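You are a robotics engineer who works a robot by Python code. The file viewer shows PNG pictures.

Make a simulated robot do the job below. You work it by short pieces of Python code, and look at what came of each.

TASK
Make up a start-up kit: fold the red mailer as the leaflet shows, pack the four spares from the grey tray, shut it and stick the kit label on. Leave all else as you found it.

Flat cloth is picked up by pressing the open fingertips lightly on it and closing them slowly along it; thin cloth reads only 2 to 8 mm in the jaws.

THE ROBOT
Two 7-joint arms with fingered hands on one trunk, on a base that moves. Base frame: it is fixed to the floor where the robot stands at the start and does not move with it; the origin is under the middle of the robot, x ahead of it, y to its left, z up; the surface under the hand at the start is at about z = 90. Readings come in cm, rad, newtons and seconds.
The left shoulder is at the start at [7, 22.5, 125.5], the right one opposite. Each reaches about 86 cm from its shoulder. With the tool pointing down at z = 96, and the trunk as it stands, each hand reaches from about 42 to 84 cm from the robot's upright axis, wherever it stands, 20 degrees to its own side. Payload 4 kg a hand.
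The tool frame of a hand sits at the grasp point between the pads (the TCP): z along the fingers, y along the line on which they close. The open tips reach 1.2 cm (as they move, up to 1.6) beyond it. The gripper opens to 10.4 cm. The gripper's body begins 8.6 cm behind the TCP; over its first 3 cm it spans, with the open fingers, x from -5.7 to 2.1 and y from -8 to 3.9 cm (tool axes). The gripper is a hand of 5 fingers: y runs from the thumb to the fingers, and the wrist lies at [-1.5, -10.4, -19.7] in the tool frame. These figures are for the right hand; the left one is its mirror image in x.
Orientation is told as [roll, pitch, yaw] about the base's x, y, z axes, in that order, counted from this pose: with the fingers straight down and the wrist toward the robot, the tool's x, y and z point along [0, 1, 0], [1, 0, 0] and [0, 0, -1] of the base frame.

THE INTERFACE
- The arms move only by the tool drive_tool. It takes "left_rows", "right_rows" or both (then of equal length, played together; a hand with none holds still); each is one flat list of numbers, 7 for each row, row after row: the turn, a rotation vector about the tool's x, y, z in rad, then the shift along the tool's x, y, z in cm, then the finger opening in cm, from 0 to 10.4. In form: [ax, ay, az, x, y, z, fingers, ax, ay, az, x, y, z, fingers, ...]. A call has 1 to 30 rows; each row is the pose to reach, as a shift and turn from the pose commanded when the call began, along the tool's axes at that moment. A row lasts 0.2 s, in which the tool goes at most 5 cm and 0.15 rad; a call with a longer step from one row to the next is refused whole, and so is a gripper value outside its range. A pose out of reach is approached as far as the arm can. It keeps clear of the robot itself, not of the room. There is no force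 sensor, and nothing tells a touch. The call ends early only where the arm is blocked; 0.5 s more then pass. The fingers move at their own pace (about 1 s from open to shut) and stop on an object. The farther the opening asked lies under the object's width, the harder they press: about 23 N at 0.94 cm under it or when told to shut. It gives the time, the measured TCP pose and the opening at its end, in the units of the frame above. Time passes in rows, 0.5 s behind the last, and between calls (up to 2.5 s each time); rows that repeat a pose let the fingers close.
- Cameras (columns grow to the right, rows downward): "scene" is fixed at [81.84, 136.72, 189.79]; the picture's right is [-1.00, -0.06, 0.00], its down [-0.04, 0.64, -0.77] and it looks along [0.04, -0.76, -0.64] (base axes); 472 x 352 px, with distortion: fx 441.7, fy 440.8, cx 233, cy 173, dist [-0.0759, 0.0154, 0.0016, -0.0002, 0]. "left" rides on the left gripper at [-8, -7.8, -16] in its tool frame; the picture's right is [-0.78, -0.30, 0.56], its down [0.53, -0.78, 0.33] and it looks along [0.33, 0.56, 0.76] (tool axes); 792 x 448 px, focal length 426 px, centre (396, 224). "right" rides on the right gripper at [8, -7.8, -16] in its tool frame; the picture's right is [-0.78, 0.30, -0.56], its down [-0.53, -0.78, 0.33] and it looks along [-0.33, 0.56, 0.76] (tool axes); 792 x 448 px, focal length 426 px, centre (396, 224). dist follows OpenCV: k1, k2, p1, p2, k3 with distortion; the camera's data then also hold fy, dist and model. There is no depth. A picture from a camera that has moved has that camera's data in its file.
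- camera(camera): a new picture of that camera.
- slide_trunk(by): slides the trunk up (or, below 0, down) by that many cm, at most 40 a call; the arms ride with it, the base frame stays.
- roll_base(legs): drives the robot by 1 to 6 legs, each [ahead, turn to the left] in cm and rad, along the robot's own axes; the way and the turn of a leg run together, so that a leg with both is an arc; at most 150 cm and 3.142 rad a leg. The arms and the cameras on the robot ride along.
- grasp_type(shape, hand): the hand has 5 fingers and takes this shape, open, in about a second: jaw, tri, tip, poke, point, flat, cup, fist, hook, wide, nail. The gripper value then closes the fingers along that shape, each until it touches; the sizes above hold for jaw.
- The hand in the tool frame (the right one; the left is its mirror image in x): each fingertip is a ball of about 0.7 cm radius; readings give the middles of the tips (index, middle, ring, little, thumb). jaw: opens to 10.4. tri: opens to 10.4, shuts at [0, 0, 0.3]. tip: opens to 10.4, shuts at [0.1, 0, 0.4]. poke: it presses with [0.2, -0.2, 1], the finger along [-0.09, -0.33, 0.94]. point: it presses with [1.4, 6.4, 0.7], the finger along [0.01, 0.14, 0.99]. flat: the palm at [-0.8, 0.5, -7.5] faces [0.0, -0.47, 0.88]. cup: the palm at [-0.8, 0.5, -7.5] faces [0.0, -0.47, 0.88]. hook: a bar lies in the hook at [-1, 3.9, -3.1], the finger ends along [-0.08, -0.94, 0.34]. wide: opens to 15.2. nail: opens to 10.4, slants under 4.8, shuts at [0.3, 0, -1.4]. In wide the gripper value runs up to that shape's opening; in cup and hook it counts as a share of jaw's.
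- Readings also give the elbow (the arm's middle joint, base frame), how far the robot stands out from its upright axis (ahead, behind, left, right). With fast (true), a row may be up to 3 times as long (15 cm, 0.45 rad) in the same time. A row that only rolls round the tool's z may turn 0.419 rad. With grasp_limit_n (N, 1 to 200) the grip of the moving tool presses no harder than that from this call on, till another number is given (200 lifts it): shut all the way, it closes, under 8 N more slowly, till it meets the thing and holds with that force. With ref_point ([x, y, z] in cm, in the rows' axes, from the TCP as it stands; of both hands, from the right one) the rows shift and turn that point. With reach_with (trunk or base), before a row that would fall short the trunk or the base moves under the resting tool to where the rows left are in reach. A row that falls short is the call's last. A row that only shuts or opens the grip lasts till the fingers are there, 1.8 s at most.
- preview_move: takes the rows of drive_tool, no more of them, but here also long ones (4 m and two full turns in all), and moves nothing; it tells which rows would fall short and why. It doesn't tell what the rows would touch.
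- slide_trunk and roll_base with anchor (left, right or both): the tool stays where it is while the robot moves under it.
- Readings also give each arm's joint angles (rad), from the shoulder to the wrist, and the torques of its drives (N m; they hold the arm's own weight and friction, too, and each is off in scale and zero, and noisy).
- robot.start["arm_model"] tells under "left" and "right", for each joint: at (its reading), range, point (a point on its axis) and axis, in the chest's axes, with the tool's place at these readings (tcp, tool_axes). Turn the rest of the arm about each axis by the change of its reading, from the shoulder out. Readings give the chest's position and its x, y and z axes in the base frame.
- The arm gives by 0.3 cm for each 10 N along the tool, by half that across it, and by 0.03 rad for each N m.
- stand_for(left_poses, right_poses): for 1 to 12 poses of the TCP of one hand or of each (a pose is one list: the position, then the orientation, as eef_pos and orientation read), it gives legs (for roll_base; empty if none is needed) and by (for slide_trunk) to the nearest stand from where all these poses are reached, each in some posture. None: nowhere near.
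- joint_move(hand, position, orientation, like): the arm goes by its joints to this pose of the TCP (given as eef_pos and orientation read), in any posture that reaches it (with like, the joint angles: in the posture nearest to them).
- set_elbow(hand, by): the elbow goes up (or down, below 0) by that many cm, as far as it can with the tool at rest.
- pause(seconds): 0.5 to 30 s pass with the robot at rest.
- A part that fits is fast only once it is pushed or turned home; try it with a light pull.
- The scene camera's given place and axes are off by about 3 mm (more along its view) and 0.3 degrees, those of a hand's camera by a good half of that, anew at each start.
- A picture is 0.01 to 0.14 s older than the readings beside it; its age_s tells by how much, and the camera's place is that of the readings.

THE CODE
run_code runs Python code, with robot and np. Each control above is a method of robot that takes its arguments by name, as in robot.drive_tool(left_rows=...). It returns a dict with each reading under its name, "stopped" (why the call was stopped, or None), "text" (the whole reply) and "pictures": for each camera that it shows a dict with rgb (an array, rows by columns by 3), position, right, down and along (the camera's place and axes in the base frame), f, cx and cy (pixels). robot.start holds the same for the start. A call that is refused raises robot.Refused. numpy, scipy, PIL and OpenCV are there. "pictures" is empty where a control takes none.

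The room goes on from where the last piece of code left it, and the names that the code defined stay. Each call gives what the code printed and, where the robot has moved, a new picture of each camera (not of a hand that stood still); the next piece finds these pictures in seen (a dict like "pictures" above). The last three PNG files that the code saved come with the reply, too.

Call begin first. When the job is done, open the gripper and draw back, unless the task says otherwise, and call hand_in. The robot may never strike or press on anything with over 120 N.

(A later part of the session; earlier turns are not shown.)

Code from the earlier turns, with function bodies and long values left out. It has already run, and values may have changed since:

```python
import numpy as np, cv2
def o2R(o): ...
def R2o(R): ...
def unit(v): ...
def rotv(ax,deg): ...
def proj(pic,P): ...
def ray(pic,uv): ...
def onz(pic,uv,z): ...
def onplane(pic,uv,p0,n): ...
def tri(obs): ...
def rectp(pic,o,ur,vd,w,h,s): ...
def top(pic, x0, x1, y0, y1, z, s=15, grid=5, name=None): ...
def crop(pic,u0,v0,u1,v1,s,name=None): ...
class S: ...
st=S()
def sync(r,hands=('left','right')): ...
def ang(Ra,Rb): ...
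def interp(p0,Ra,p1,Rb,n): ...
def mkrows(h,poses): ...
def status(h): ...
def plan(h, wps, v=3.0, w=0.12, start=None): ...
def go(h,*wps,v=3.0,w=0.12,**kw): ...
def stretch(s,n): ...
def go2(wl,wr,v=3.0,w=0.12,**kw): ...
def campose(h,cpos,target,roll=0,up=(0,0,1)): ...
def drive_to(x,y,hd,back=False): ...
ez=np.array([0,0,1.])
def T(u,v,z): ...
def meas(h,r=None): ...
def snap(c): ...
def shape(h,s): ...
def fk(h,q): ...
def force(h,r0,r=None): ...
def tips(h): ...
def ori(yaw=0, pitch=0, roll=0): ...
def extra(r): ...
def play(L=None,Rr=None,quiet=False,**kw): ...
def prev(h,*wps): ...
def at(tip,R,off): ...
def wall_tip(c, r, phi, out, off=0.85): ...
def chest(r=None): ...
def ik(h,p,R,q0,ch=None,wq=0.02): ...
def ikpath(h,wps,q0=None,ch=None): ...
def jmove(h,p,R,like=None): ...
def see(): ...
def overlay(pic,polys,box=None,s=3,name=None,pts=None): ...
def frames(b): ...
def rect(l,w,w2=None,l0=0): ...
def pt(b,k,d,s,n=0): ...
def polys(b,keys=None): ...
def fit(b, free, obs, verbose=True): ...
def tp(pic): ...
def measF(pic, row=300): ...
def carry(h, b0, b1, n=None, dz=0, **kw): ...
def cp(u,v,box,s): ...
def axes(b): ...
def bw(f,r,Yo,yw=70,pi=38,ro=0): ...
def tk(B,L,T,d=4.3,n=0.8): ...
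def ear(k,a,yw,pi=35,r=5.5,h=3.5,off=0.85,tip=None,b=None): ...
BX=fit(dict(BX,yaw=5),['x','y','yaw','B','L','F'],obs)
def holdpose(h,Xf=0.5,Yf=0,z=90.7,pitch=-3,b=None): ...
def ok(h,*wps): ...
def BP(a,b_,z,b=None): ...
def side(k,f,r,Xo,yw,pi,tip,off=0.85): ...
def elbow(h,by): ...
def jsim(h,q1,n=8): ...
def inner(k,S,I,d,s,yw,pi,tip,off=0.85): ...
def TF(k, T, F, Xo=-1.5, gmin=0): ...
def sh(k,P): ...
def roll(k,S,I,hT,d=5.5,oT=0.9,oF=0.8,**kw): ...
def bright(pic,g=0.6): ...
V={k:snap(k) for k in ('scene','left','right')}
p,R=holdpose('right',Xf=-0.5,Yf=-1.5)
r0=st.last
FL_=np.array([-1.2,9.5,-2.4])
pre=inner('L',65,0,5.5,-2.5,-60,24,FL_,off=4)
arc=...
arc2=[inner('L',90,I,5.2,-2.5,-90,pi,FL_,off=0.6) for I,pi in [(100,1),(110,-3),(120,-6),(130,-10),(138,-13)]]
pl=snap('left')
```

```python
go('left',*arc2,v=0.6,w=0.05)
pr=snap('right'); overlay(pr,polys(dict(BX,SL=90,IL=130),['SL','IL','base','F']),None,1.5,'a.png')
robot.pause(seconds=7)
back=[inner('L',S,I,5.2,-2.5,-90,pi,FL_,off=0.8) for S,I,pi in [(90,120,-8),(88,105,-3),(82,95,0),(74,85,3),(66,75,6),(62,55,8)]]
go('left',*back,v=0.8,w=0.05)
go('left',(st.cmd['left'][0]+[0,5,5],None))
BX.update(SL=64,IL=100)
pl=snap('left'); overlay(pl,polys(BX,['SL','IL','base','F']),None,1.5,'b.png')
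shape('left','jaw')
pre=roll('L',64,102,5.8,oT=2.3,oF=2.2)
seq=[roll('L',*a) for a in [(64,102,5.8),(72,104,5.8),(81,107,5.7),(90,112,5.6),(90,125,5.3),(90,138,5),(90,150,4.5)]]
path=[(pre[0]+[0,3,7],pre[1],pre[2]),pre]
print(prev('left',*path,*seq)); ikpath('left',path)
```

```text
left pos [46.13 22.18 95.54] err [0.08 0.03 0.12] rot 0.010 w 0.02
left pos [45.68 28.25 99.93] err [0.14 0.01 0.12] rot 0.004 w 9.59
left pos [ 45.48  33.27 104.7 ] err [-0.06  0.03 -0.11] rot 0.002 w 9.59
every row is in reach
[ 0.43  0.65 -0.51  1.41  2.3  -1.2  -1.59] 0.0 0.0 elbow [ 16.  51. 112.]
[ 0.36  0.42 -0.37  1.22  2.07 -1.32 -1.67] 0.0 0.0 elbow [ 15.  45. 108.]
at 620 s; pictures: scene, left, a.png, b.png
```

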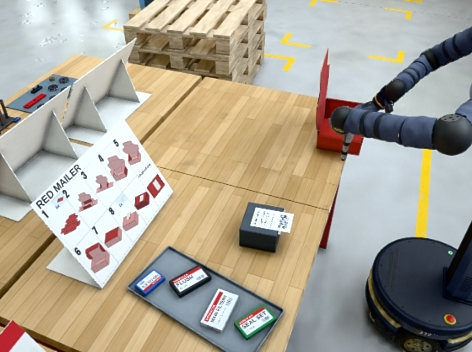

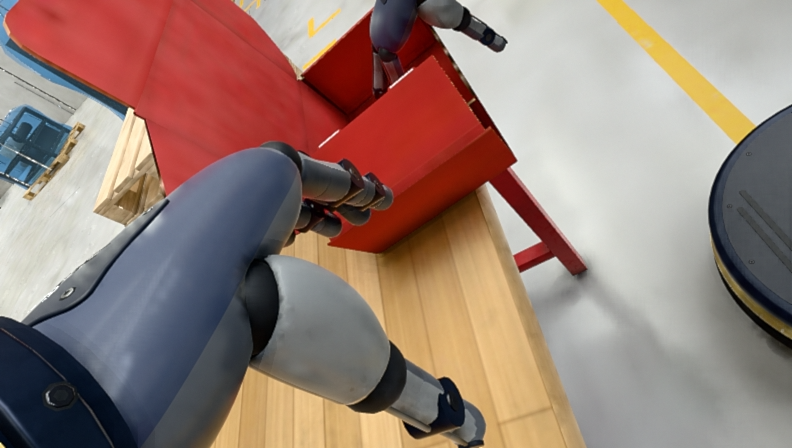

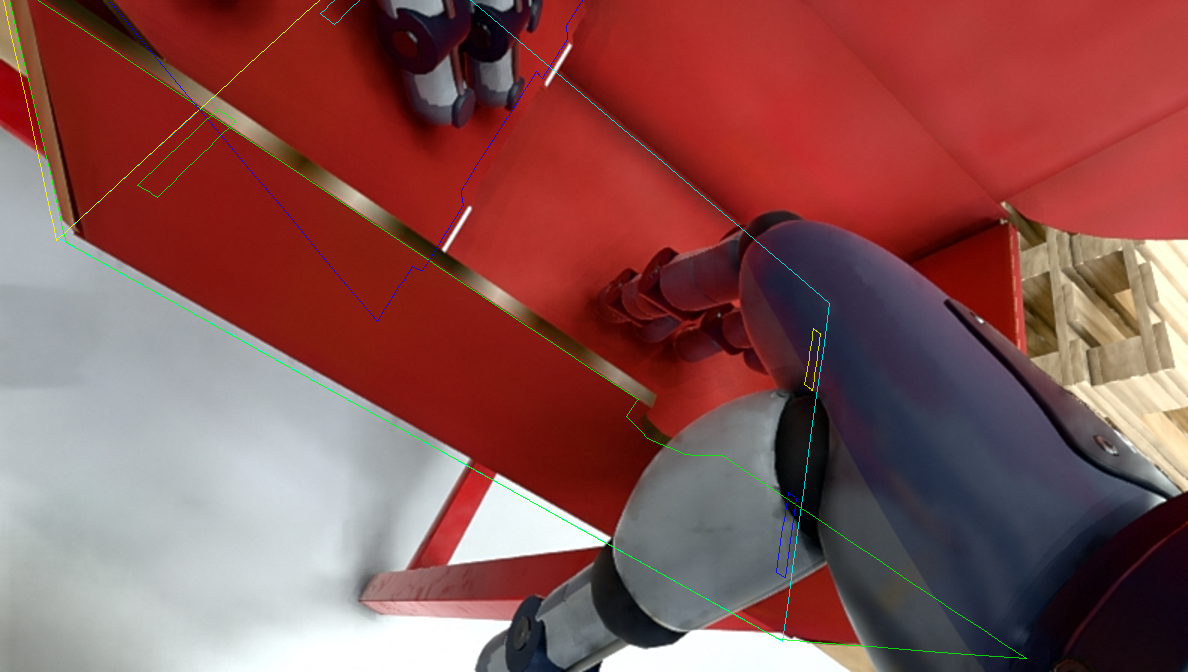

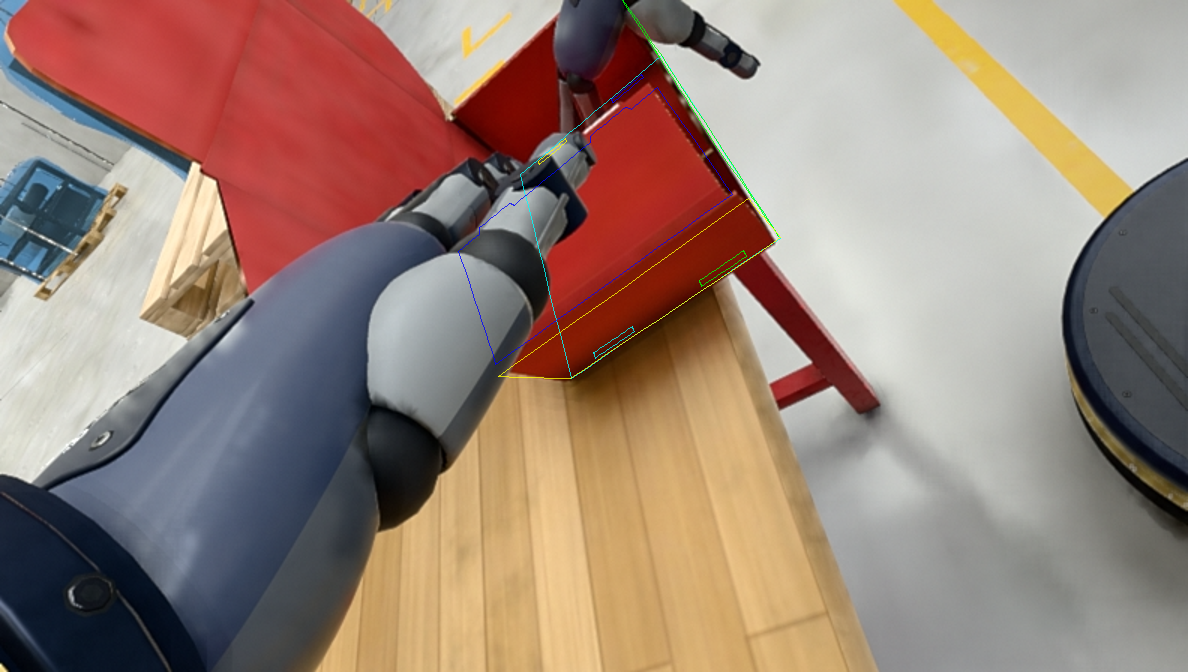

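```python
go('left',*path,v=1.5); go('left',(None,None,None,3))
seq=[roll('L',*a) for a in [(64,102,5.8),(72,104,5.8),(81,107,5.7),(90,112,5.6),(90,125,5.3)]]+[roll('L',90,138,4.7,d=5.8),roll('L',90,148,4.0,d=6),roll('L',90,157,3.5,d=5.9,oT=0.8,oF=0.7)]
go('left',*[w+(3,) for w in seq],(None,None,None,2),v=0.5,w=0.05,grasp_limit_n=200); print([np.round(sh('L',t),1).tolist() for t in tips('left')],st.last['left_joint torques'],status('right'))
b=dict(BX,SL=90,IL=155)
pr=snap('right'); overlay(bright(pr),polys(b,['SL','IL','base','F']),None,1.5,'a.png')
```

```text
left pos [46.17 18.55 98.64] err [ 0.04 -0.17  0.1 ] rot 0.005 w 8.18
left pos [46.22 18.67 98.67] err [ 0.09 -0.05  0.13] rot 0.005 w 8.18
left pos [46.48 15.82 94.23] err [0.08 0.33 0.04] rot 0.005 w 2.89
[[9.2, 3.4], [9.1, 3.5], [8.9, 3.8], [9.0, 4.9], [12.9, 3.6]] [15.69, -2.08, 5.92, 3.31, 0.97, 1.11, -0.03] right pos [42.77  3.06 91.48] err [0.25 0.17 0.78] rot 0.038 w 10.27
at 633 s; pictures: scene, right, left, a.png
```

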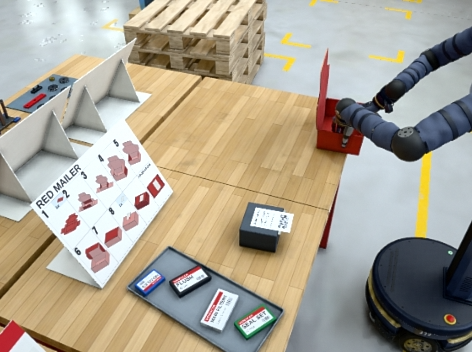

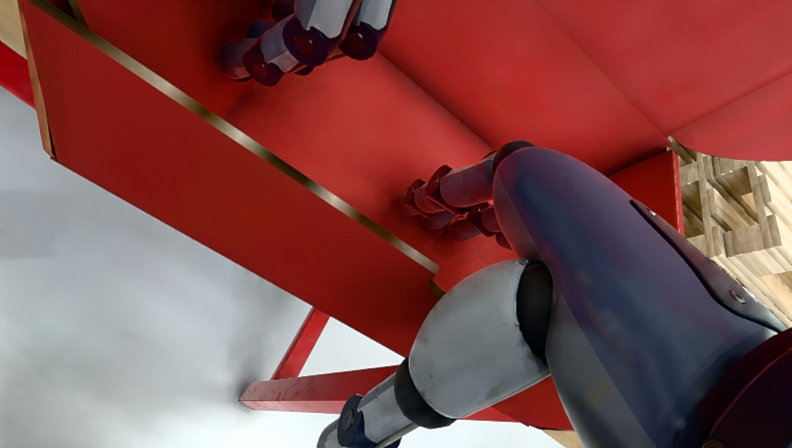

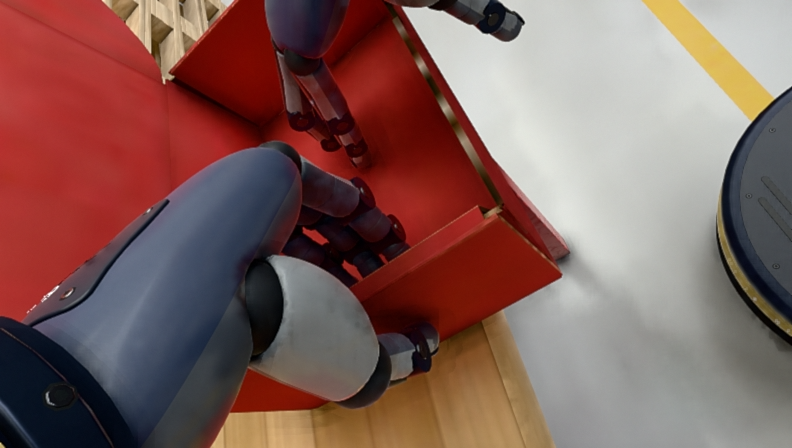

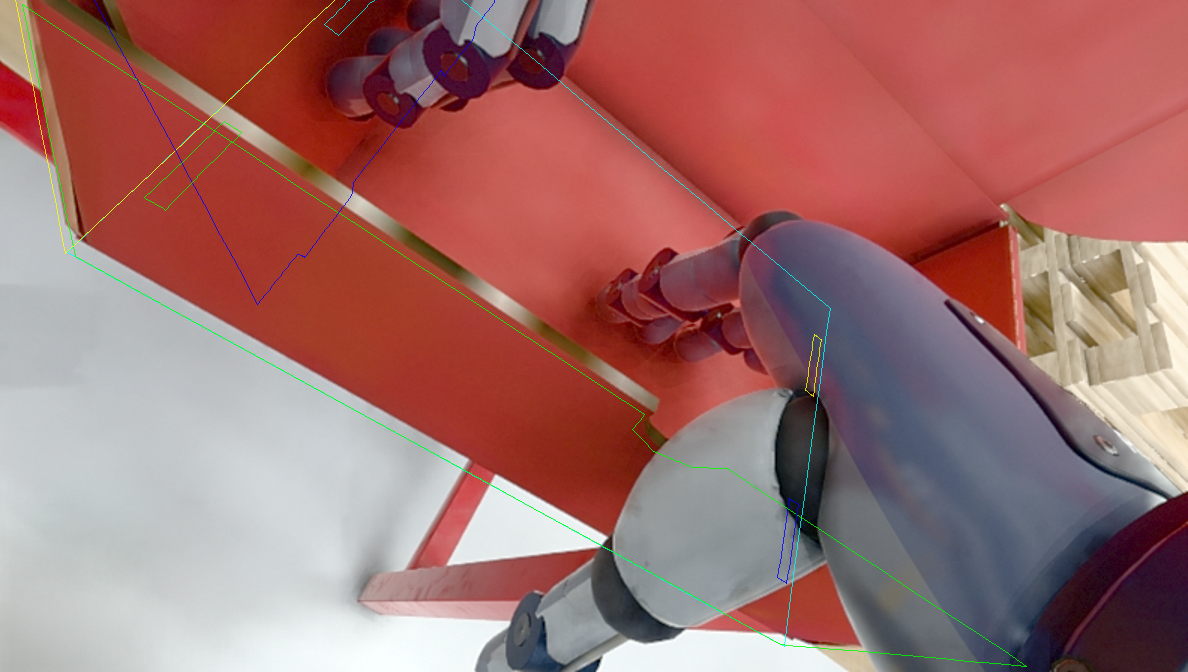

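```python
R=ori(BX['yaw']-90,0)
for s,z,g in [(11.1,94.3,2.2),(11.35,94.5,1.4),(11.55,94.75,0.5),(11.7,95.0,0),(11.85,95.2,0),(11.9,95.45,0),(11.9,95.0,0),(11.9,95.5,0)]:
    go('left',(BP(-1.5,s,z),R,g,3),(None,None,None,2),v=0.5,w=0.05,quiet=True); print(s,z,g,status('left'),[np.round(sh('L',t),1).tolist() for t in tips('left')[[0,1,4]]],status('right')[-40:])
    if st.last['left_width']<0.8: break
pr=snap('right'); overlay(bright(pr),polys(dict(BX,SL=90,IL=180),['IL','base']),(0,0,342,200),4,'a.png')
```

```text
11.1 94.3 2.2 left pos [46.46 15.93 94.11] err [ 0.09  0.08 -0.19] rot 0.004 w 2.35 [[9.4, 3.3], [9.2, 3.4], [12.9, 3.4]] ] err [0.18 0.06 0.87] rot 0.040 w 10.28
11.35 94.5 1.4 left pos [46.48 16.04 94.32] err [ 0.14 -0.05 -0.18] rot 0.004 w 2.00 [[9.7, 3.5], [9.5, 3.6], [12.9, 3.6]] ] err [0.2  0.08 0.85] rot 0.040 w 10.30
11.55 94.75 0.5 left pos [46.27 16.18 94.59] err [-0.06 -0.11 -0.16] rot 0.004 w 1.57 [[9.8, 3.8], [9.8, 3.8], [12.9, 3.8]] ] err [0.18 0.11 0.9 ] rot 0.042 w 10.25
11.7 95.0 0 left pos [46.32 16.39 94.88] err [ 0.   -0.05 -0.12] rot 0.003 w 1.50 [[10.0, 4.1], [10.0, 4.1], [12.9, 4.2]] ] err [0.22 0.07 0.92] rot 0.043 w 10.25
11.85 95.2 0 left pos [46.29 16.6  95.1 ] err [-0.02  0.01 -0.1 ] rot 0.001 w 1.49 [[10.2, 4.3], [10.3, 4.4], [13.1, 4.5]] ] err [0.26 0.17 1.11] rot 0.048 w 10.30
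11.9 95.45 0 left pos [46.3  16.58 95.12] err [ 0.   -0.06 -0.33] rot 0.001 w 1.28 [[10.5, 4.3], [10.4, 4.4], [12.9, 4.5]] ] err [0.3  0.28 1.02] rot 0.050 w 10.31
11.9 95.0 0 left pos [46.2  16.69 94.84] err [-0.11  0.05 -0.16] rot 0.001 w 1.29 [[10.6, 4.0], [10.5, 4.1], [13.1, 4.2]] ] err [0.26 0.2  0.89] rot 0.045 w 10.31
11.9 95.5 0 left pos [46.35 16.67 95.2 ] err [ 0.05  0.03 -0.3 ] rot 0.003 w 1.11 [[10.8, 4.5], [10.7, 4.5], [12.9, 4.4]] ] err [0.19 0.28 1.09] rot 0.049 w 10.30
at 644 s; pictures: scene, right, left, a.png
```

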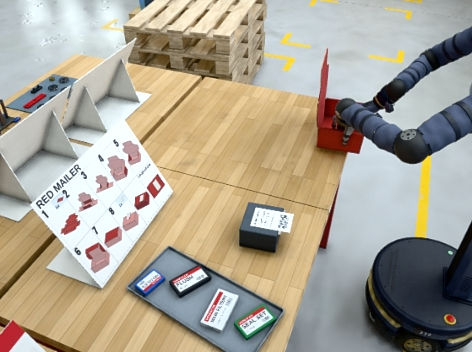

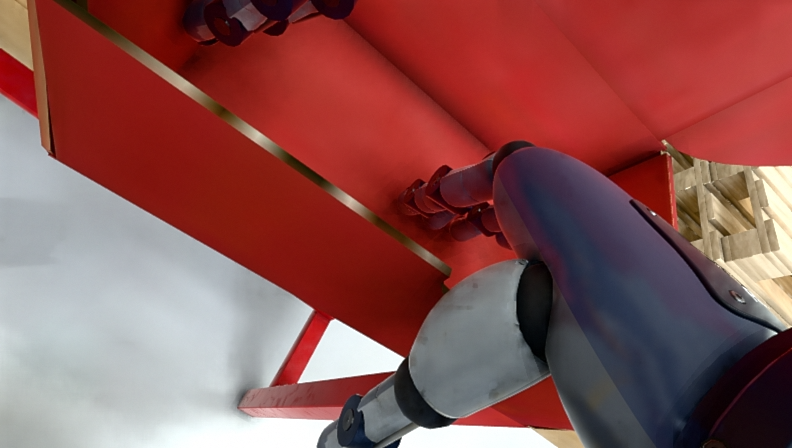

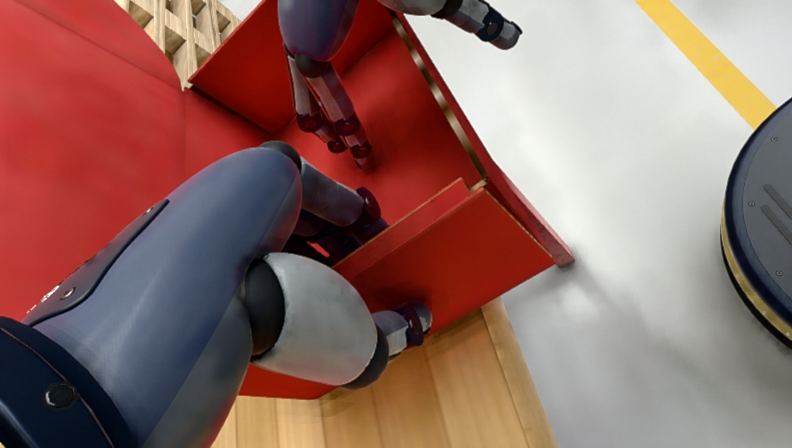

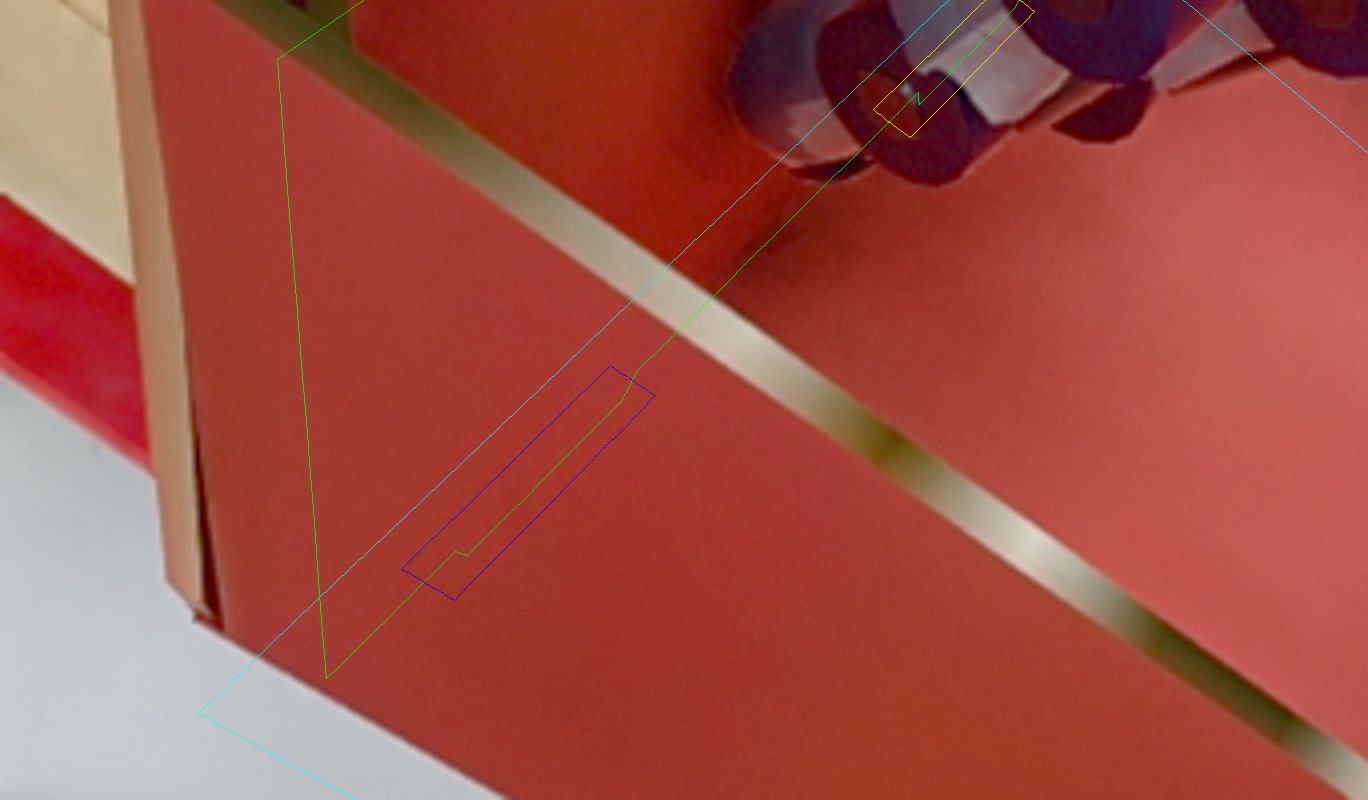

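```python
for s,z,g in [(12.0,95.7,0),(12.0,95.0,0),(12.05,95.7,0),(12.05,95.0,0),(12.1,95.8,0)]:
    go('left',(BP(-1.5,s,z),R,g,3),(None,None,None,2),v=0.5,w=0.05,quiet=True); print(s,z,g,status('left'),[np.round(sh('L',t),1).tolist() for t in tips('left')[[0,1,4]]],status('right')[-40:])
    if st.last['left_width']<0.8: break
pr=snap('right'); overlay(bright(pr),polys(dict(BX,SL=90,IL=180),['IL','base']),(0,0,342,200),4,'a.png')
```

```text
12.0 95.7 0 left pos [46.25 16.7  95.46] err [-0.05 -0.04 -0.24] rot 0.003 w 1.04 [[10.9, 4.7], [10.7, 4.8], [12.7, 4.8]] ] err [0.23 0.24 1.13] rot 0.055 w 10.25
12.0 95.0 0 left pos [46.34 16.84 94.84] err [ 0.04  0.1  -0.16] rot 0.003 w 1.05 [[11.0, 4.1], [10.9, 4.2], [12.8, 4.2]] ] err [0.17 0.31 0.94] rot 0.048 w 10.31
12.05 95.7 0 left pos [46.28 16.74 95.45] err [-0.01 -0.05 -0.25] rot 0.003 w 0.78 [[11.1, 4.7], [10.9, 4.7], [12.7, 4.9]] ] err [0.52 0.23 1.12] rot 0.054 w 10.31
at 647 s; pictures: scene, left, a.png
```

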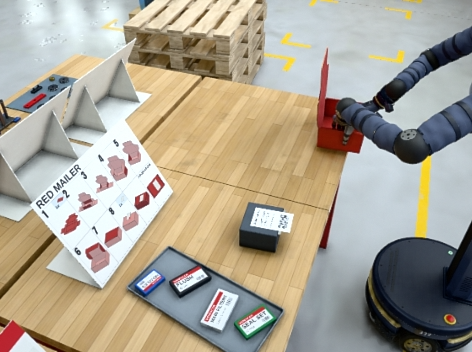

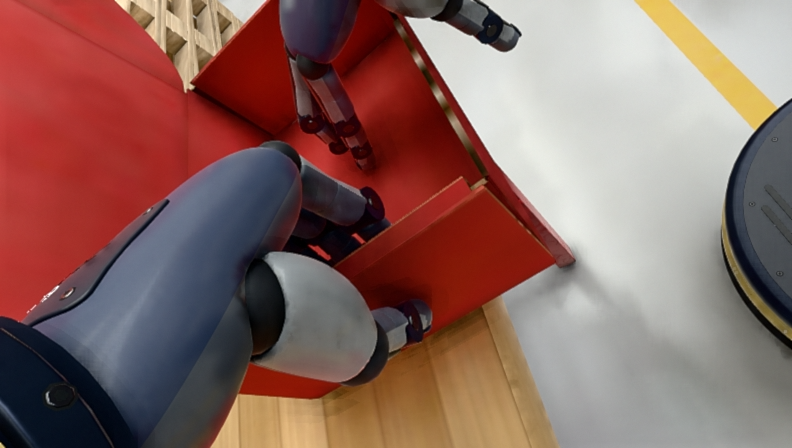

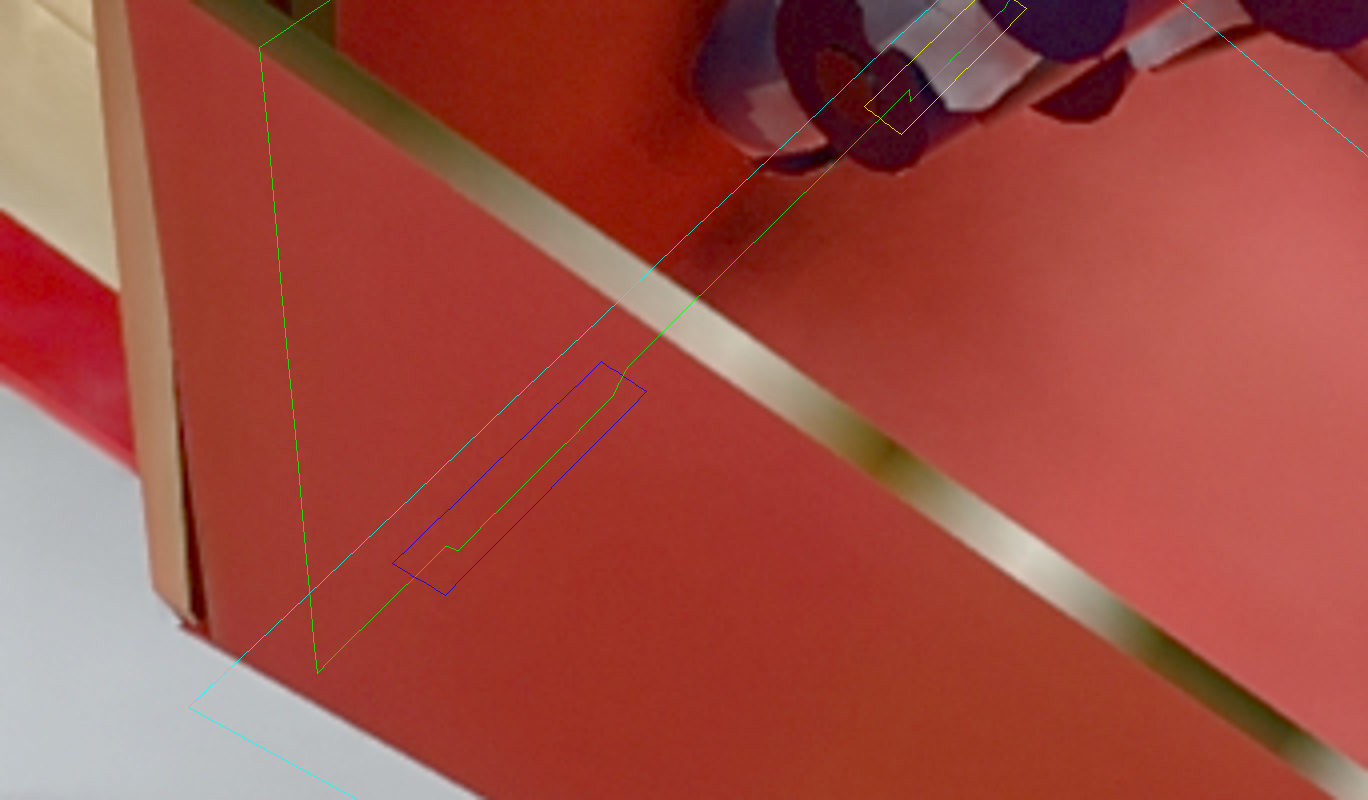

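```python
for s,z,g in [(12.1,95.0,0),(12.1,95.6,0),(12.1,95.0,0),(12.1,94.5,0),(12.1,94.1,0)]:
    go('left',(BP(-1.5,s,z),R,g,3),(None,None,None,2),v=0.5,w=0.05,quiet=True); print(s,z,g,status('left'),[np.round(sh('L',t),1).tolist() for t in tips('left')[[0,1,4]]],status('right')[-40:])
robot.pause(seconds=3)
go('left',(BP(-1.5,12.1,94.5),R,0.9,3),(None,None,1.6,3),(None,None,3,4),(None,None,None,3),v=0.5); print([np.round(sh('L',t),1).tolist() for t in tips('left')])
pr=snap('right'); overlay(bright(pr),polys(dict(BX,SL=90,IL=180),['IL','base']),(0,0,342,200),4,'a.png')
```

```text
12.1 95.0 0 left pos [46.25 16.72 94.82] err [-0.04 -0.12 -0.18] rot 0.003 w 0.73 [[11.0, 4.0], [11.0, 4.1], [12.8, 4.1]] ] err [0.32 0.28 0.93] rot 0.044 w 10.23
12.1 95.6 0 left pos [46.28 16.71 95.28] err [-0.   -0.13 -0.32] rot 0.001 w 0.81 [[11.0, 4.5], [10.9, 4.5], [12.8, 4.6]] ] err [0.37 0.23 1.15] rot 0.049 w 10.30
12.1 95.0 0 left pos [46.28 16.95 94.8 ] err [-0.    0.11 -0.2 ] rot 0.001 w 0.78 [[11.2, 4.0], [11.2, 4.0], [13.0, 4.1]] ] err [0.18 0.21 0.99] rot 0.046 w 10.30
12.1 94.5 0 left pos [46.39 16.93 94.54] err [0.11 0.09 0.04] rot 0.005 w 0.78 [[11.2, 3.8], [11.2, 3.9], [13.0, 3.9]] ] err [0.31 0.34 0.81] rot 0.043 w 10.27
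12.1 94.1 0 left pos [46.38 16.81 94.46] err [ 0.09 -0.03  0.36] rot 0.007 w 0.78 [[11.1, 3.7], [11.1, 3.8], [12.9, 3.8]] ] err [0.29 0.33 0.84] rot 0.043 w 10.30
left pos [46.4  16.83 94.47] err [ 0.12 -0.01 -0.03] rot 0.003 w 2.91
[[9.8, 3.7], [10.0, 3.6], [9.8, 4.0], [9.7, 5.3], [14.2, 3.7]]
at 661 s; pictures: scene, right, left, a.png
```

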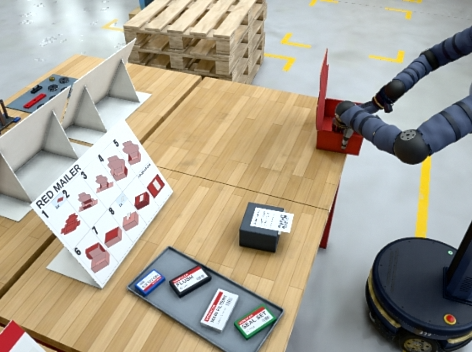

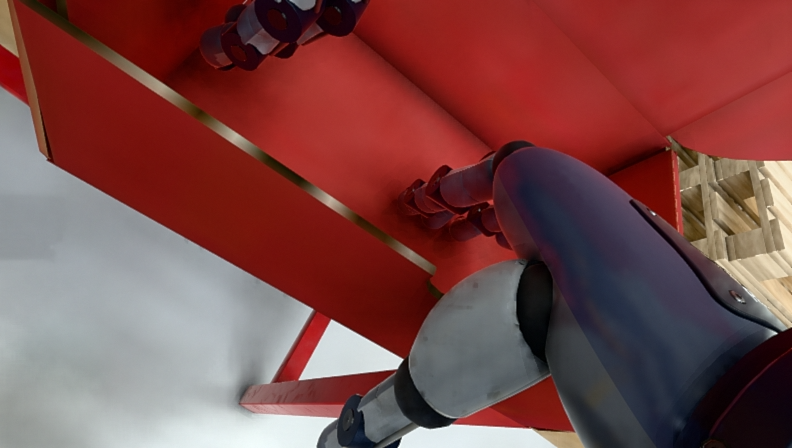

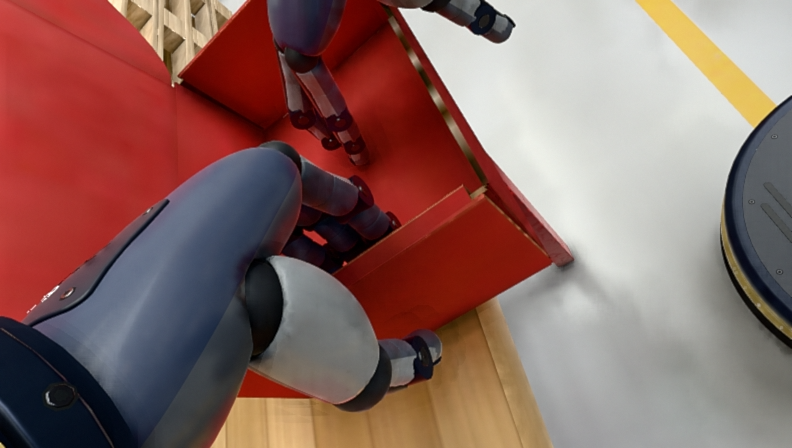

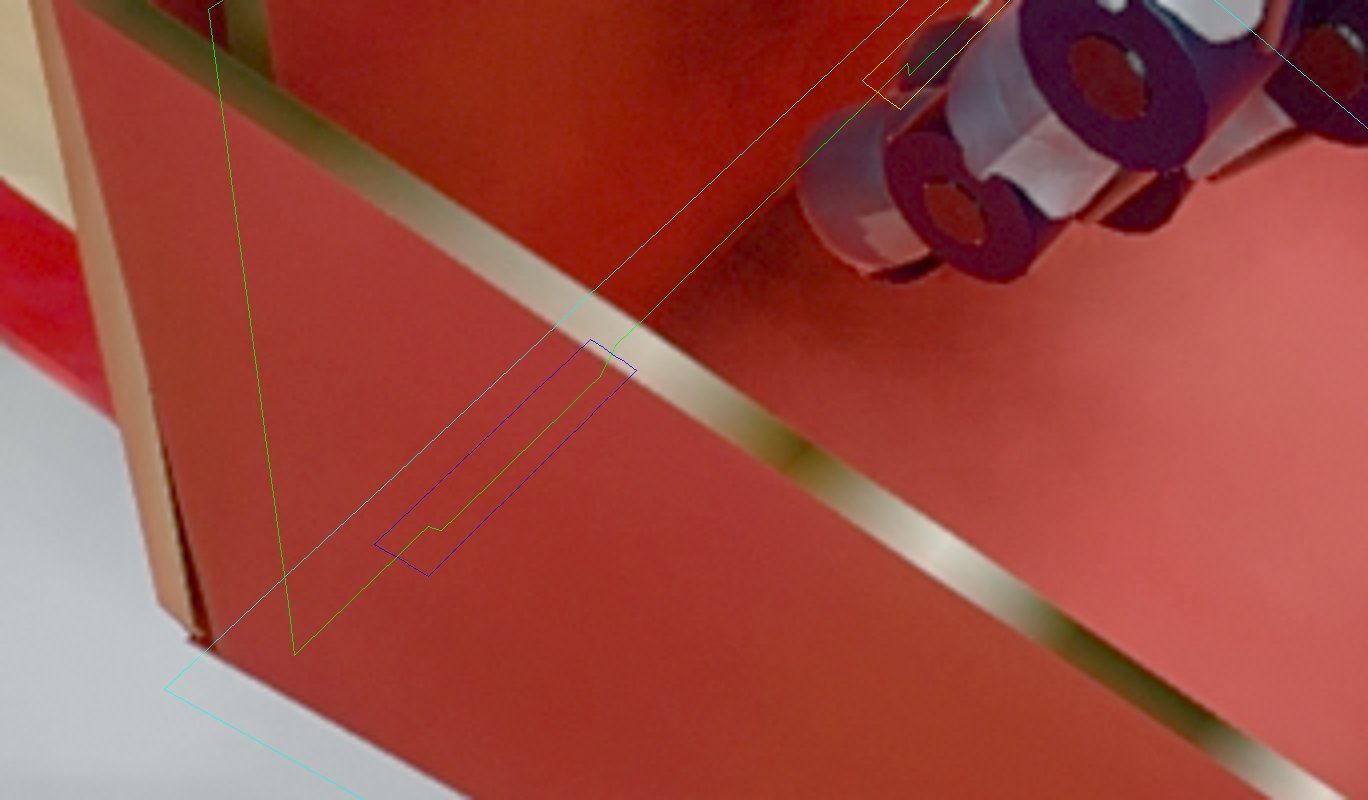

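```python
BX.update(SL=90,IL=180)
p,R=st.cmd['left']; go('left',(None,None,5,2),(p+ez*9,R,5),([42,22,110],ori(-30,0),10.4),v=2)
p,R=st.cmd['right']; go('right',(p+ez*14,R),([45,-4,106],ori(35,0),10.4),v=2)
V={k:snap(k) for k in ('scene','left','right')}
overlay(bright(V['left']),polys(BX,['base','IL','IR']),None,1.7,'a.png'); overlay(bright(V['right']),polys(BX,['base','IL','IR']),None,1.7,'b.png')
```

```text
left pos [ 41.96  22.02 110.03] err [-0.04  0.02  0.03] rot 0.007 w 9.74
right pos [ 44.92  -4.06 106.03] err [-0.08 -0.06  0.03] rot 0.008 w 10.27
at 669 s; pictures: scene, right, left, a.png, b.png
```

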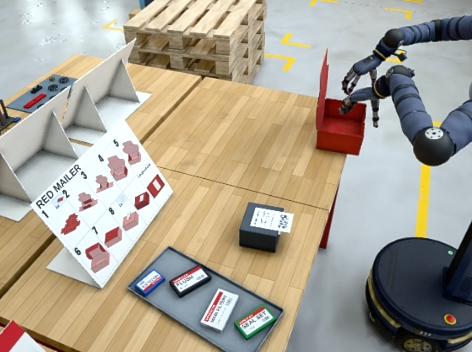

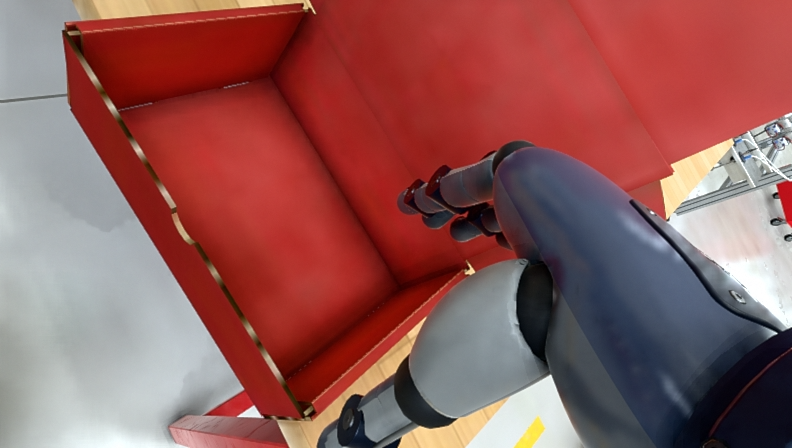

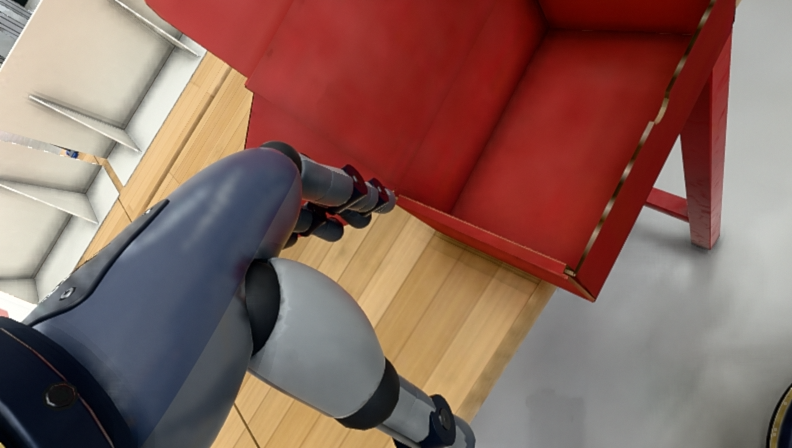

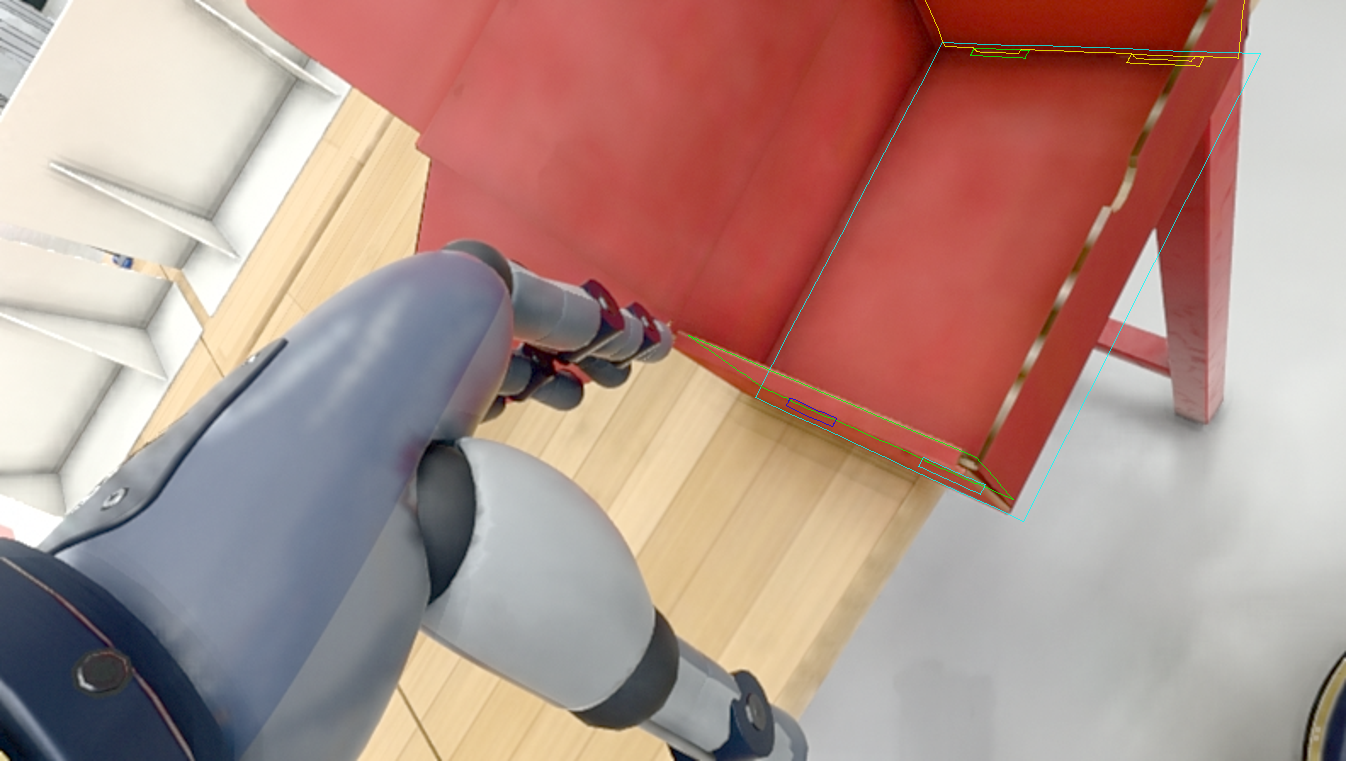

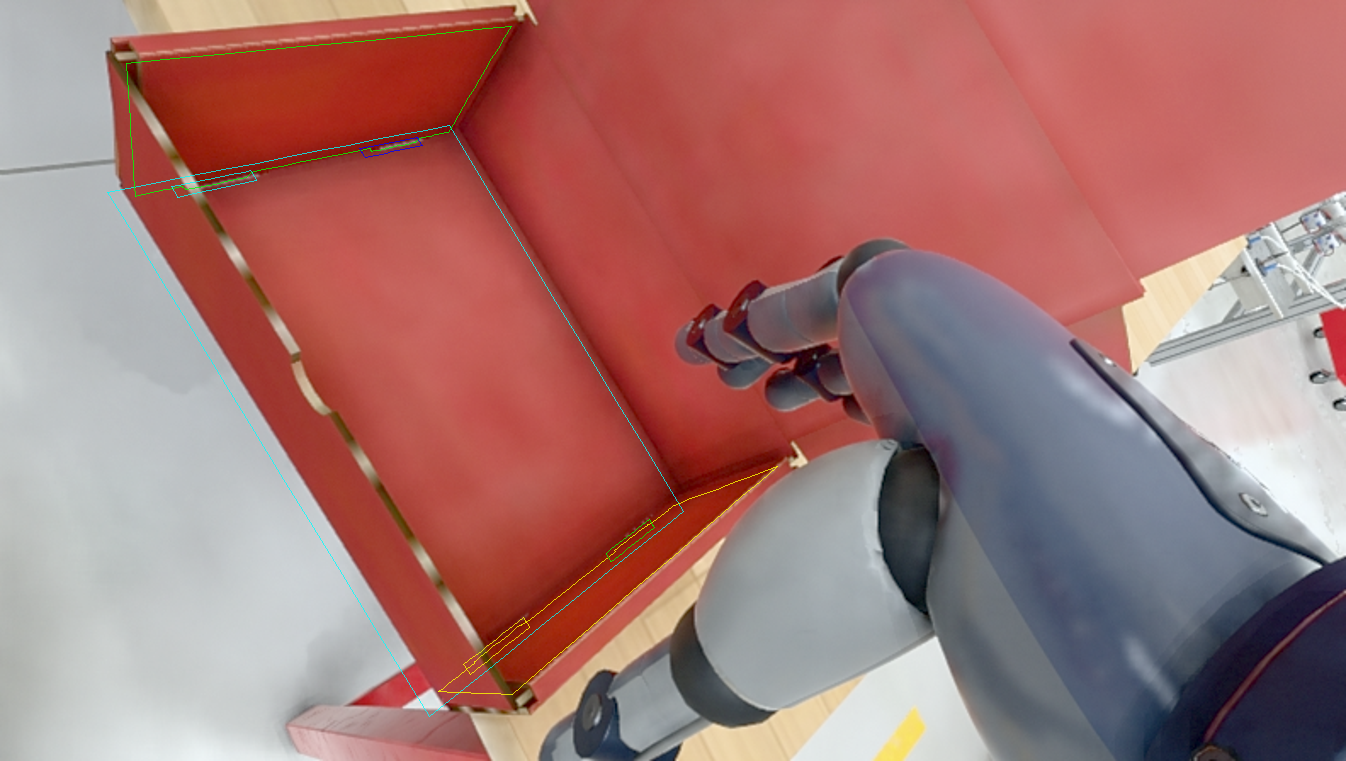

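```python
crop(bright(V['right']),100,60,290,130,7,'a.png'); crop(bright(V['right']),270,280,410,400,7,'b.png'); crop(bright(V['left']),530,5,730,65,7,'c.png')
```

```text
at 669 s; pictures: a.png, b.png, c.png
```

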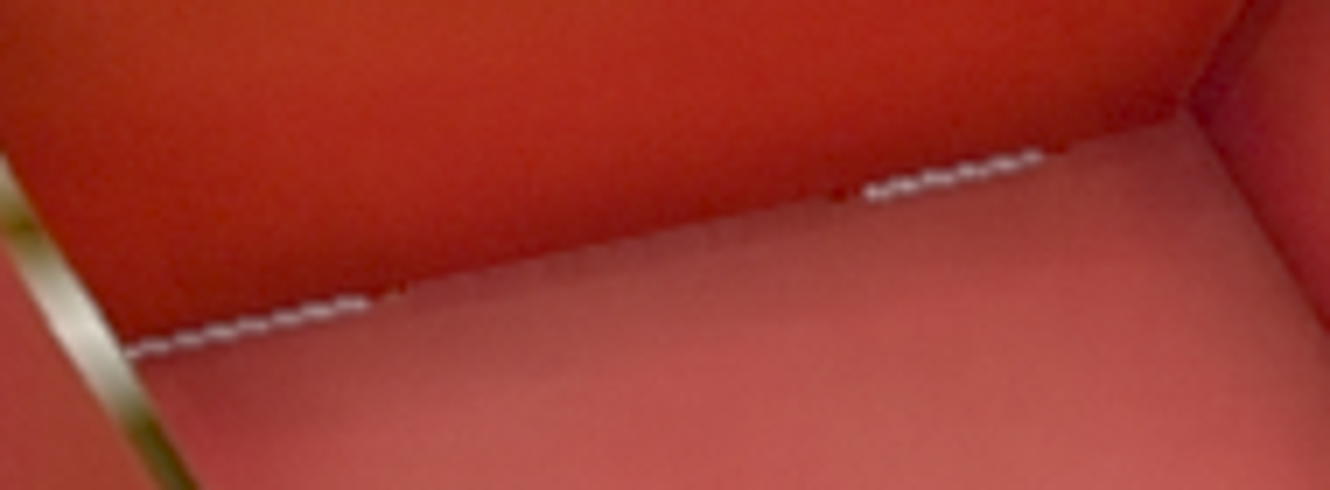

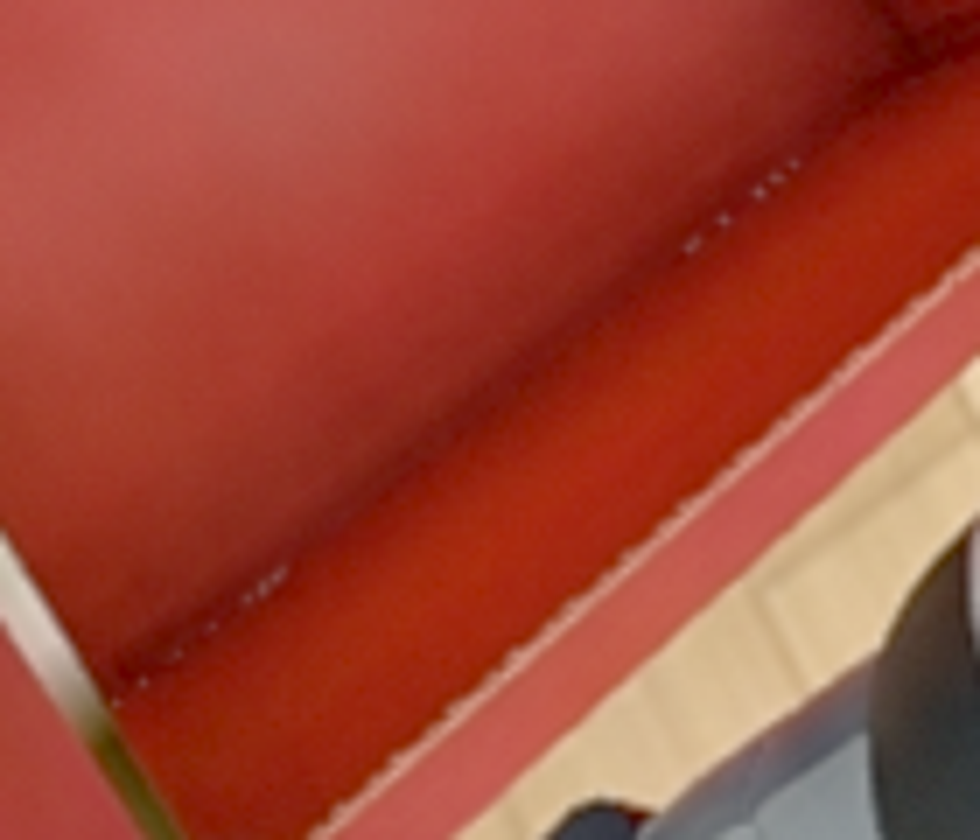

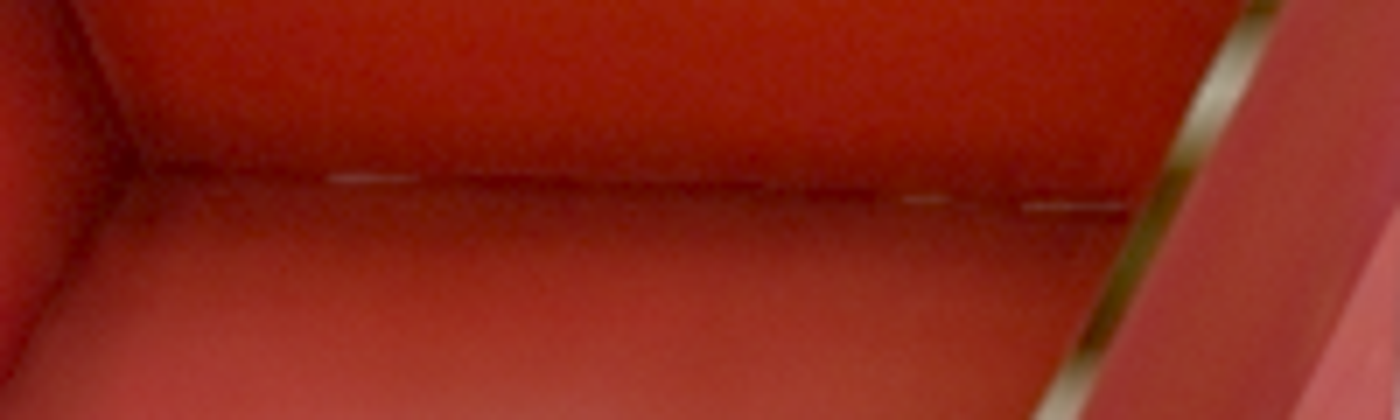

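```python
l,r_=V['left'],V['right']
obs=[(r_,(270,76),'base',7.85,11.35),(r_,(398,287),'base',7.85,-11.35),(r_,(174,209),'F',8.15,1.1),(r_,(195,242),'F',8.15,-1.1),(l,(548,30),'base',7.85,-11.35),(l,(653,122),'F',8.15,1.1),(l,(245,86),'L',15.4,11.15),(r_,(673,174),'L',15.4,-11.15),(r_,(469,262),'L',0,-11.15)]
BX=fit(BX,['x','y','yaw','B','L','F'],obs)
Rg=ori(BX['yaw'],0); pg=BP(-8.0,0,95.0)
go('right',(pg+ez*9,Rg,6),(pg,Rg,6),v=2); go('right',(None,None,2,4),(None,None,0,2),(None,None,0,3),grasp_limit_n=20)
b1=dict(BX,yaw=0,x=55,y=12); carry('right',BX,b1); BX=b1
go('right',(None,None,2,4),(None,None,6,3),grasp_limit_n=200)
p,R=st.cmd['right']; go('right',(p+ez*10,R),([45,-2,108],ori(30,0),10.4),v=2)
V={k:snap(k) for k in ('scene','left','right')}
overlay(bright(V['left']),polys(BX),None,1.7,'a.png'); overlay(bright(V['right']),polys(BX),None,1.7,'b.png')
```

```text
{'x': 49.25, 'y': 4.92, 'yaw': 4.88, 'B': 82.49, 'L': 4.04, 'F': 88.5} res [ 1.4  4.2  1.8  3.6  0.   0.1  0.7  2.4 -1.1  1.1 -0.8  2.1 -1.5  0.3
 -2.8  0.3 -3.2 -2.9]
right pos [41.46  4.32 95.11] err [0.19 0.08 0.11] rot 0.007 w 6.01
right pos [41.48  4.31 95.15] err [0.2  0.07 0.15] rot 0.012 w 0.38
right pos [47.17 11.99 95.18] err [ 0.17 -0.01  0.18] rot 0.007 w 0.19
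right pos [47.14 11.98 95.17] err [ 0.14 -0.02  0.17] rot 0.003 w 5.71
right pos [ 45.13  -1.88 108.07] err [0.13 0.12 0.07] rot 0.012 w 10.17
at 686 s; pictures: scene, right, a.png, b.png
```

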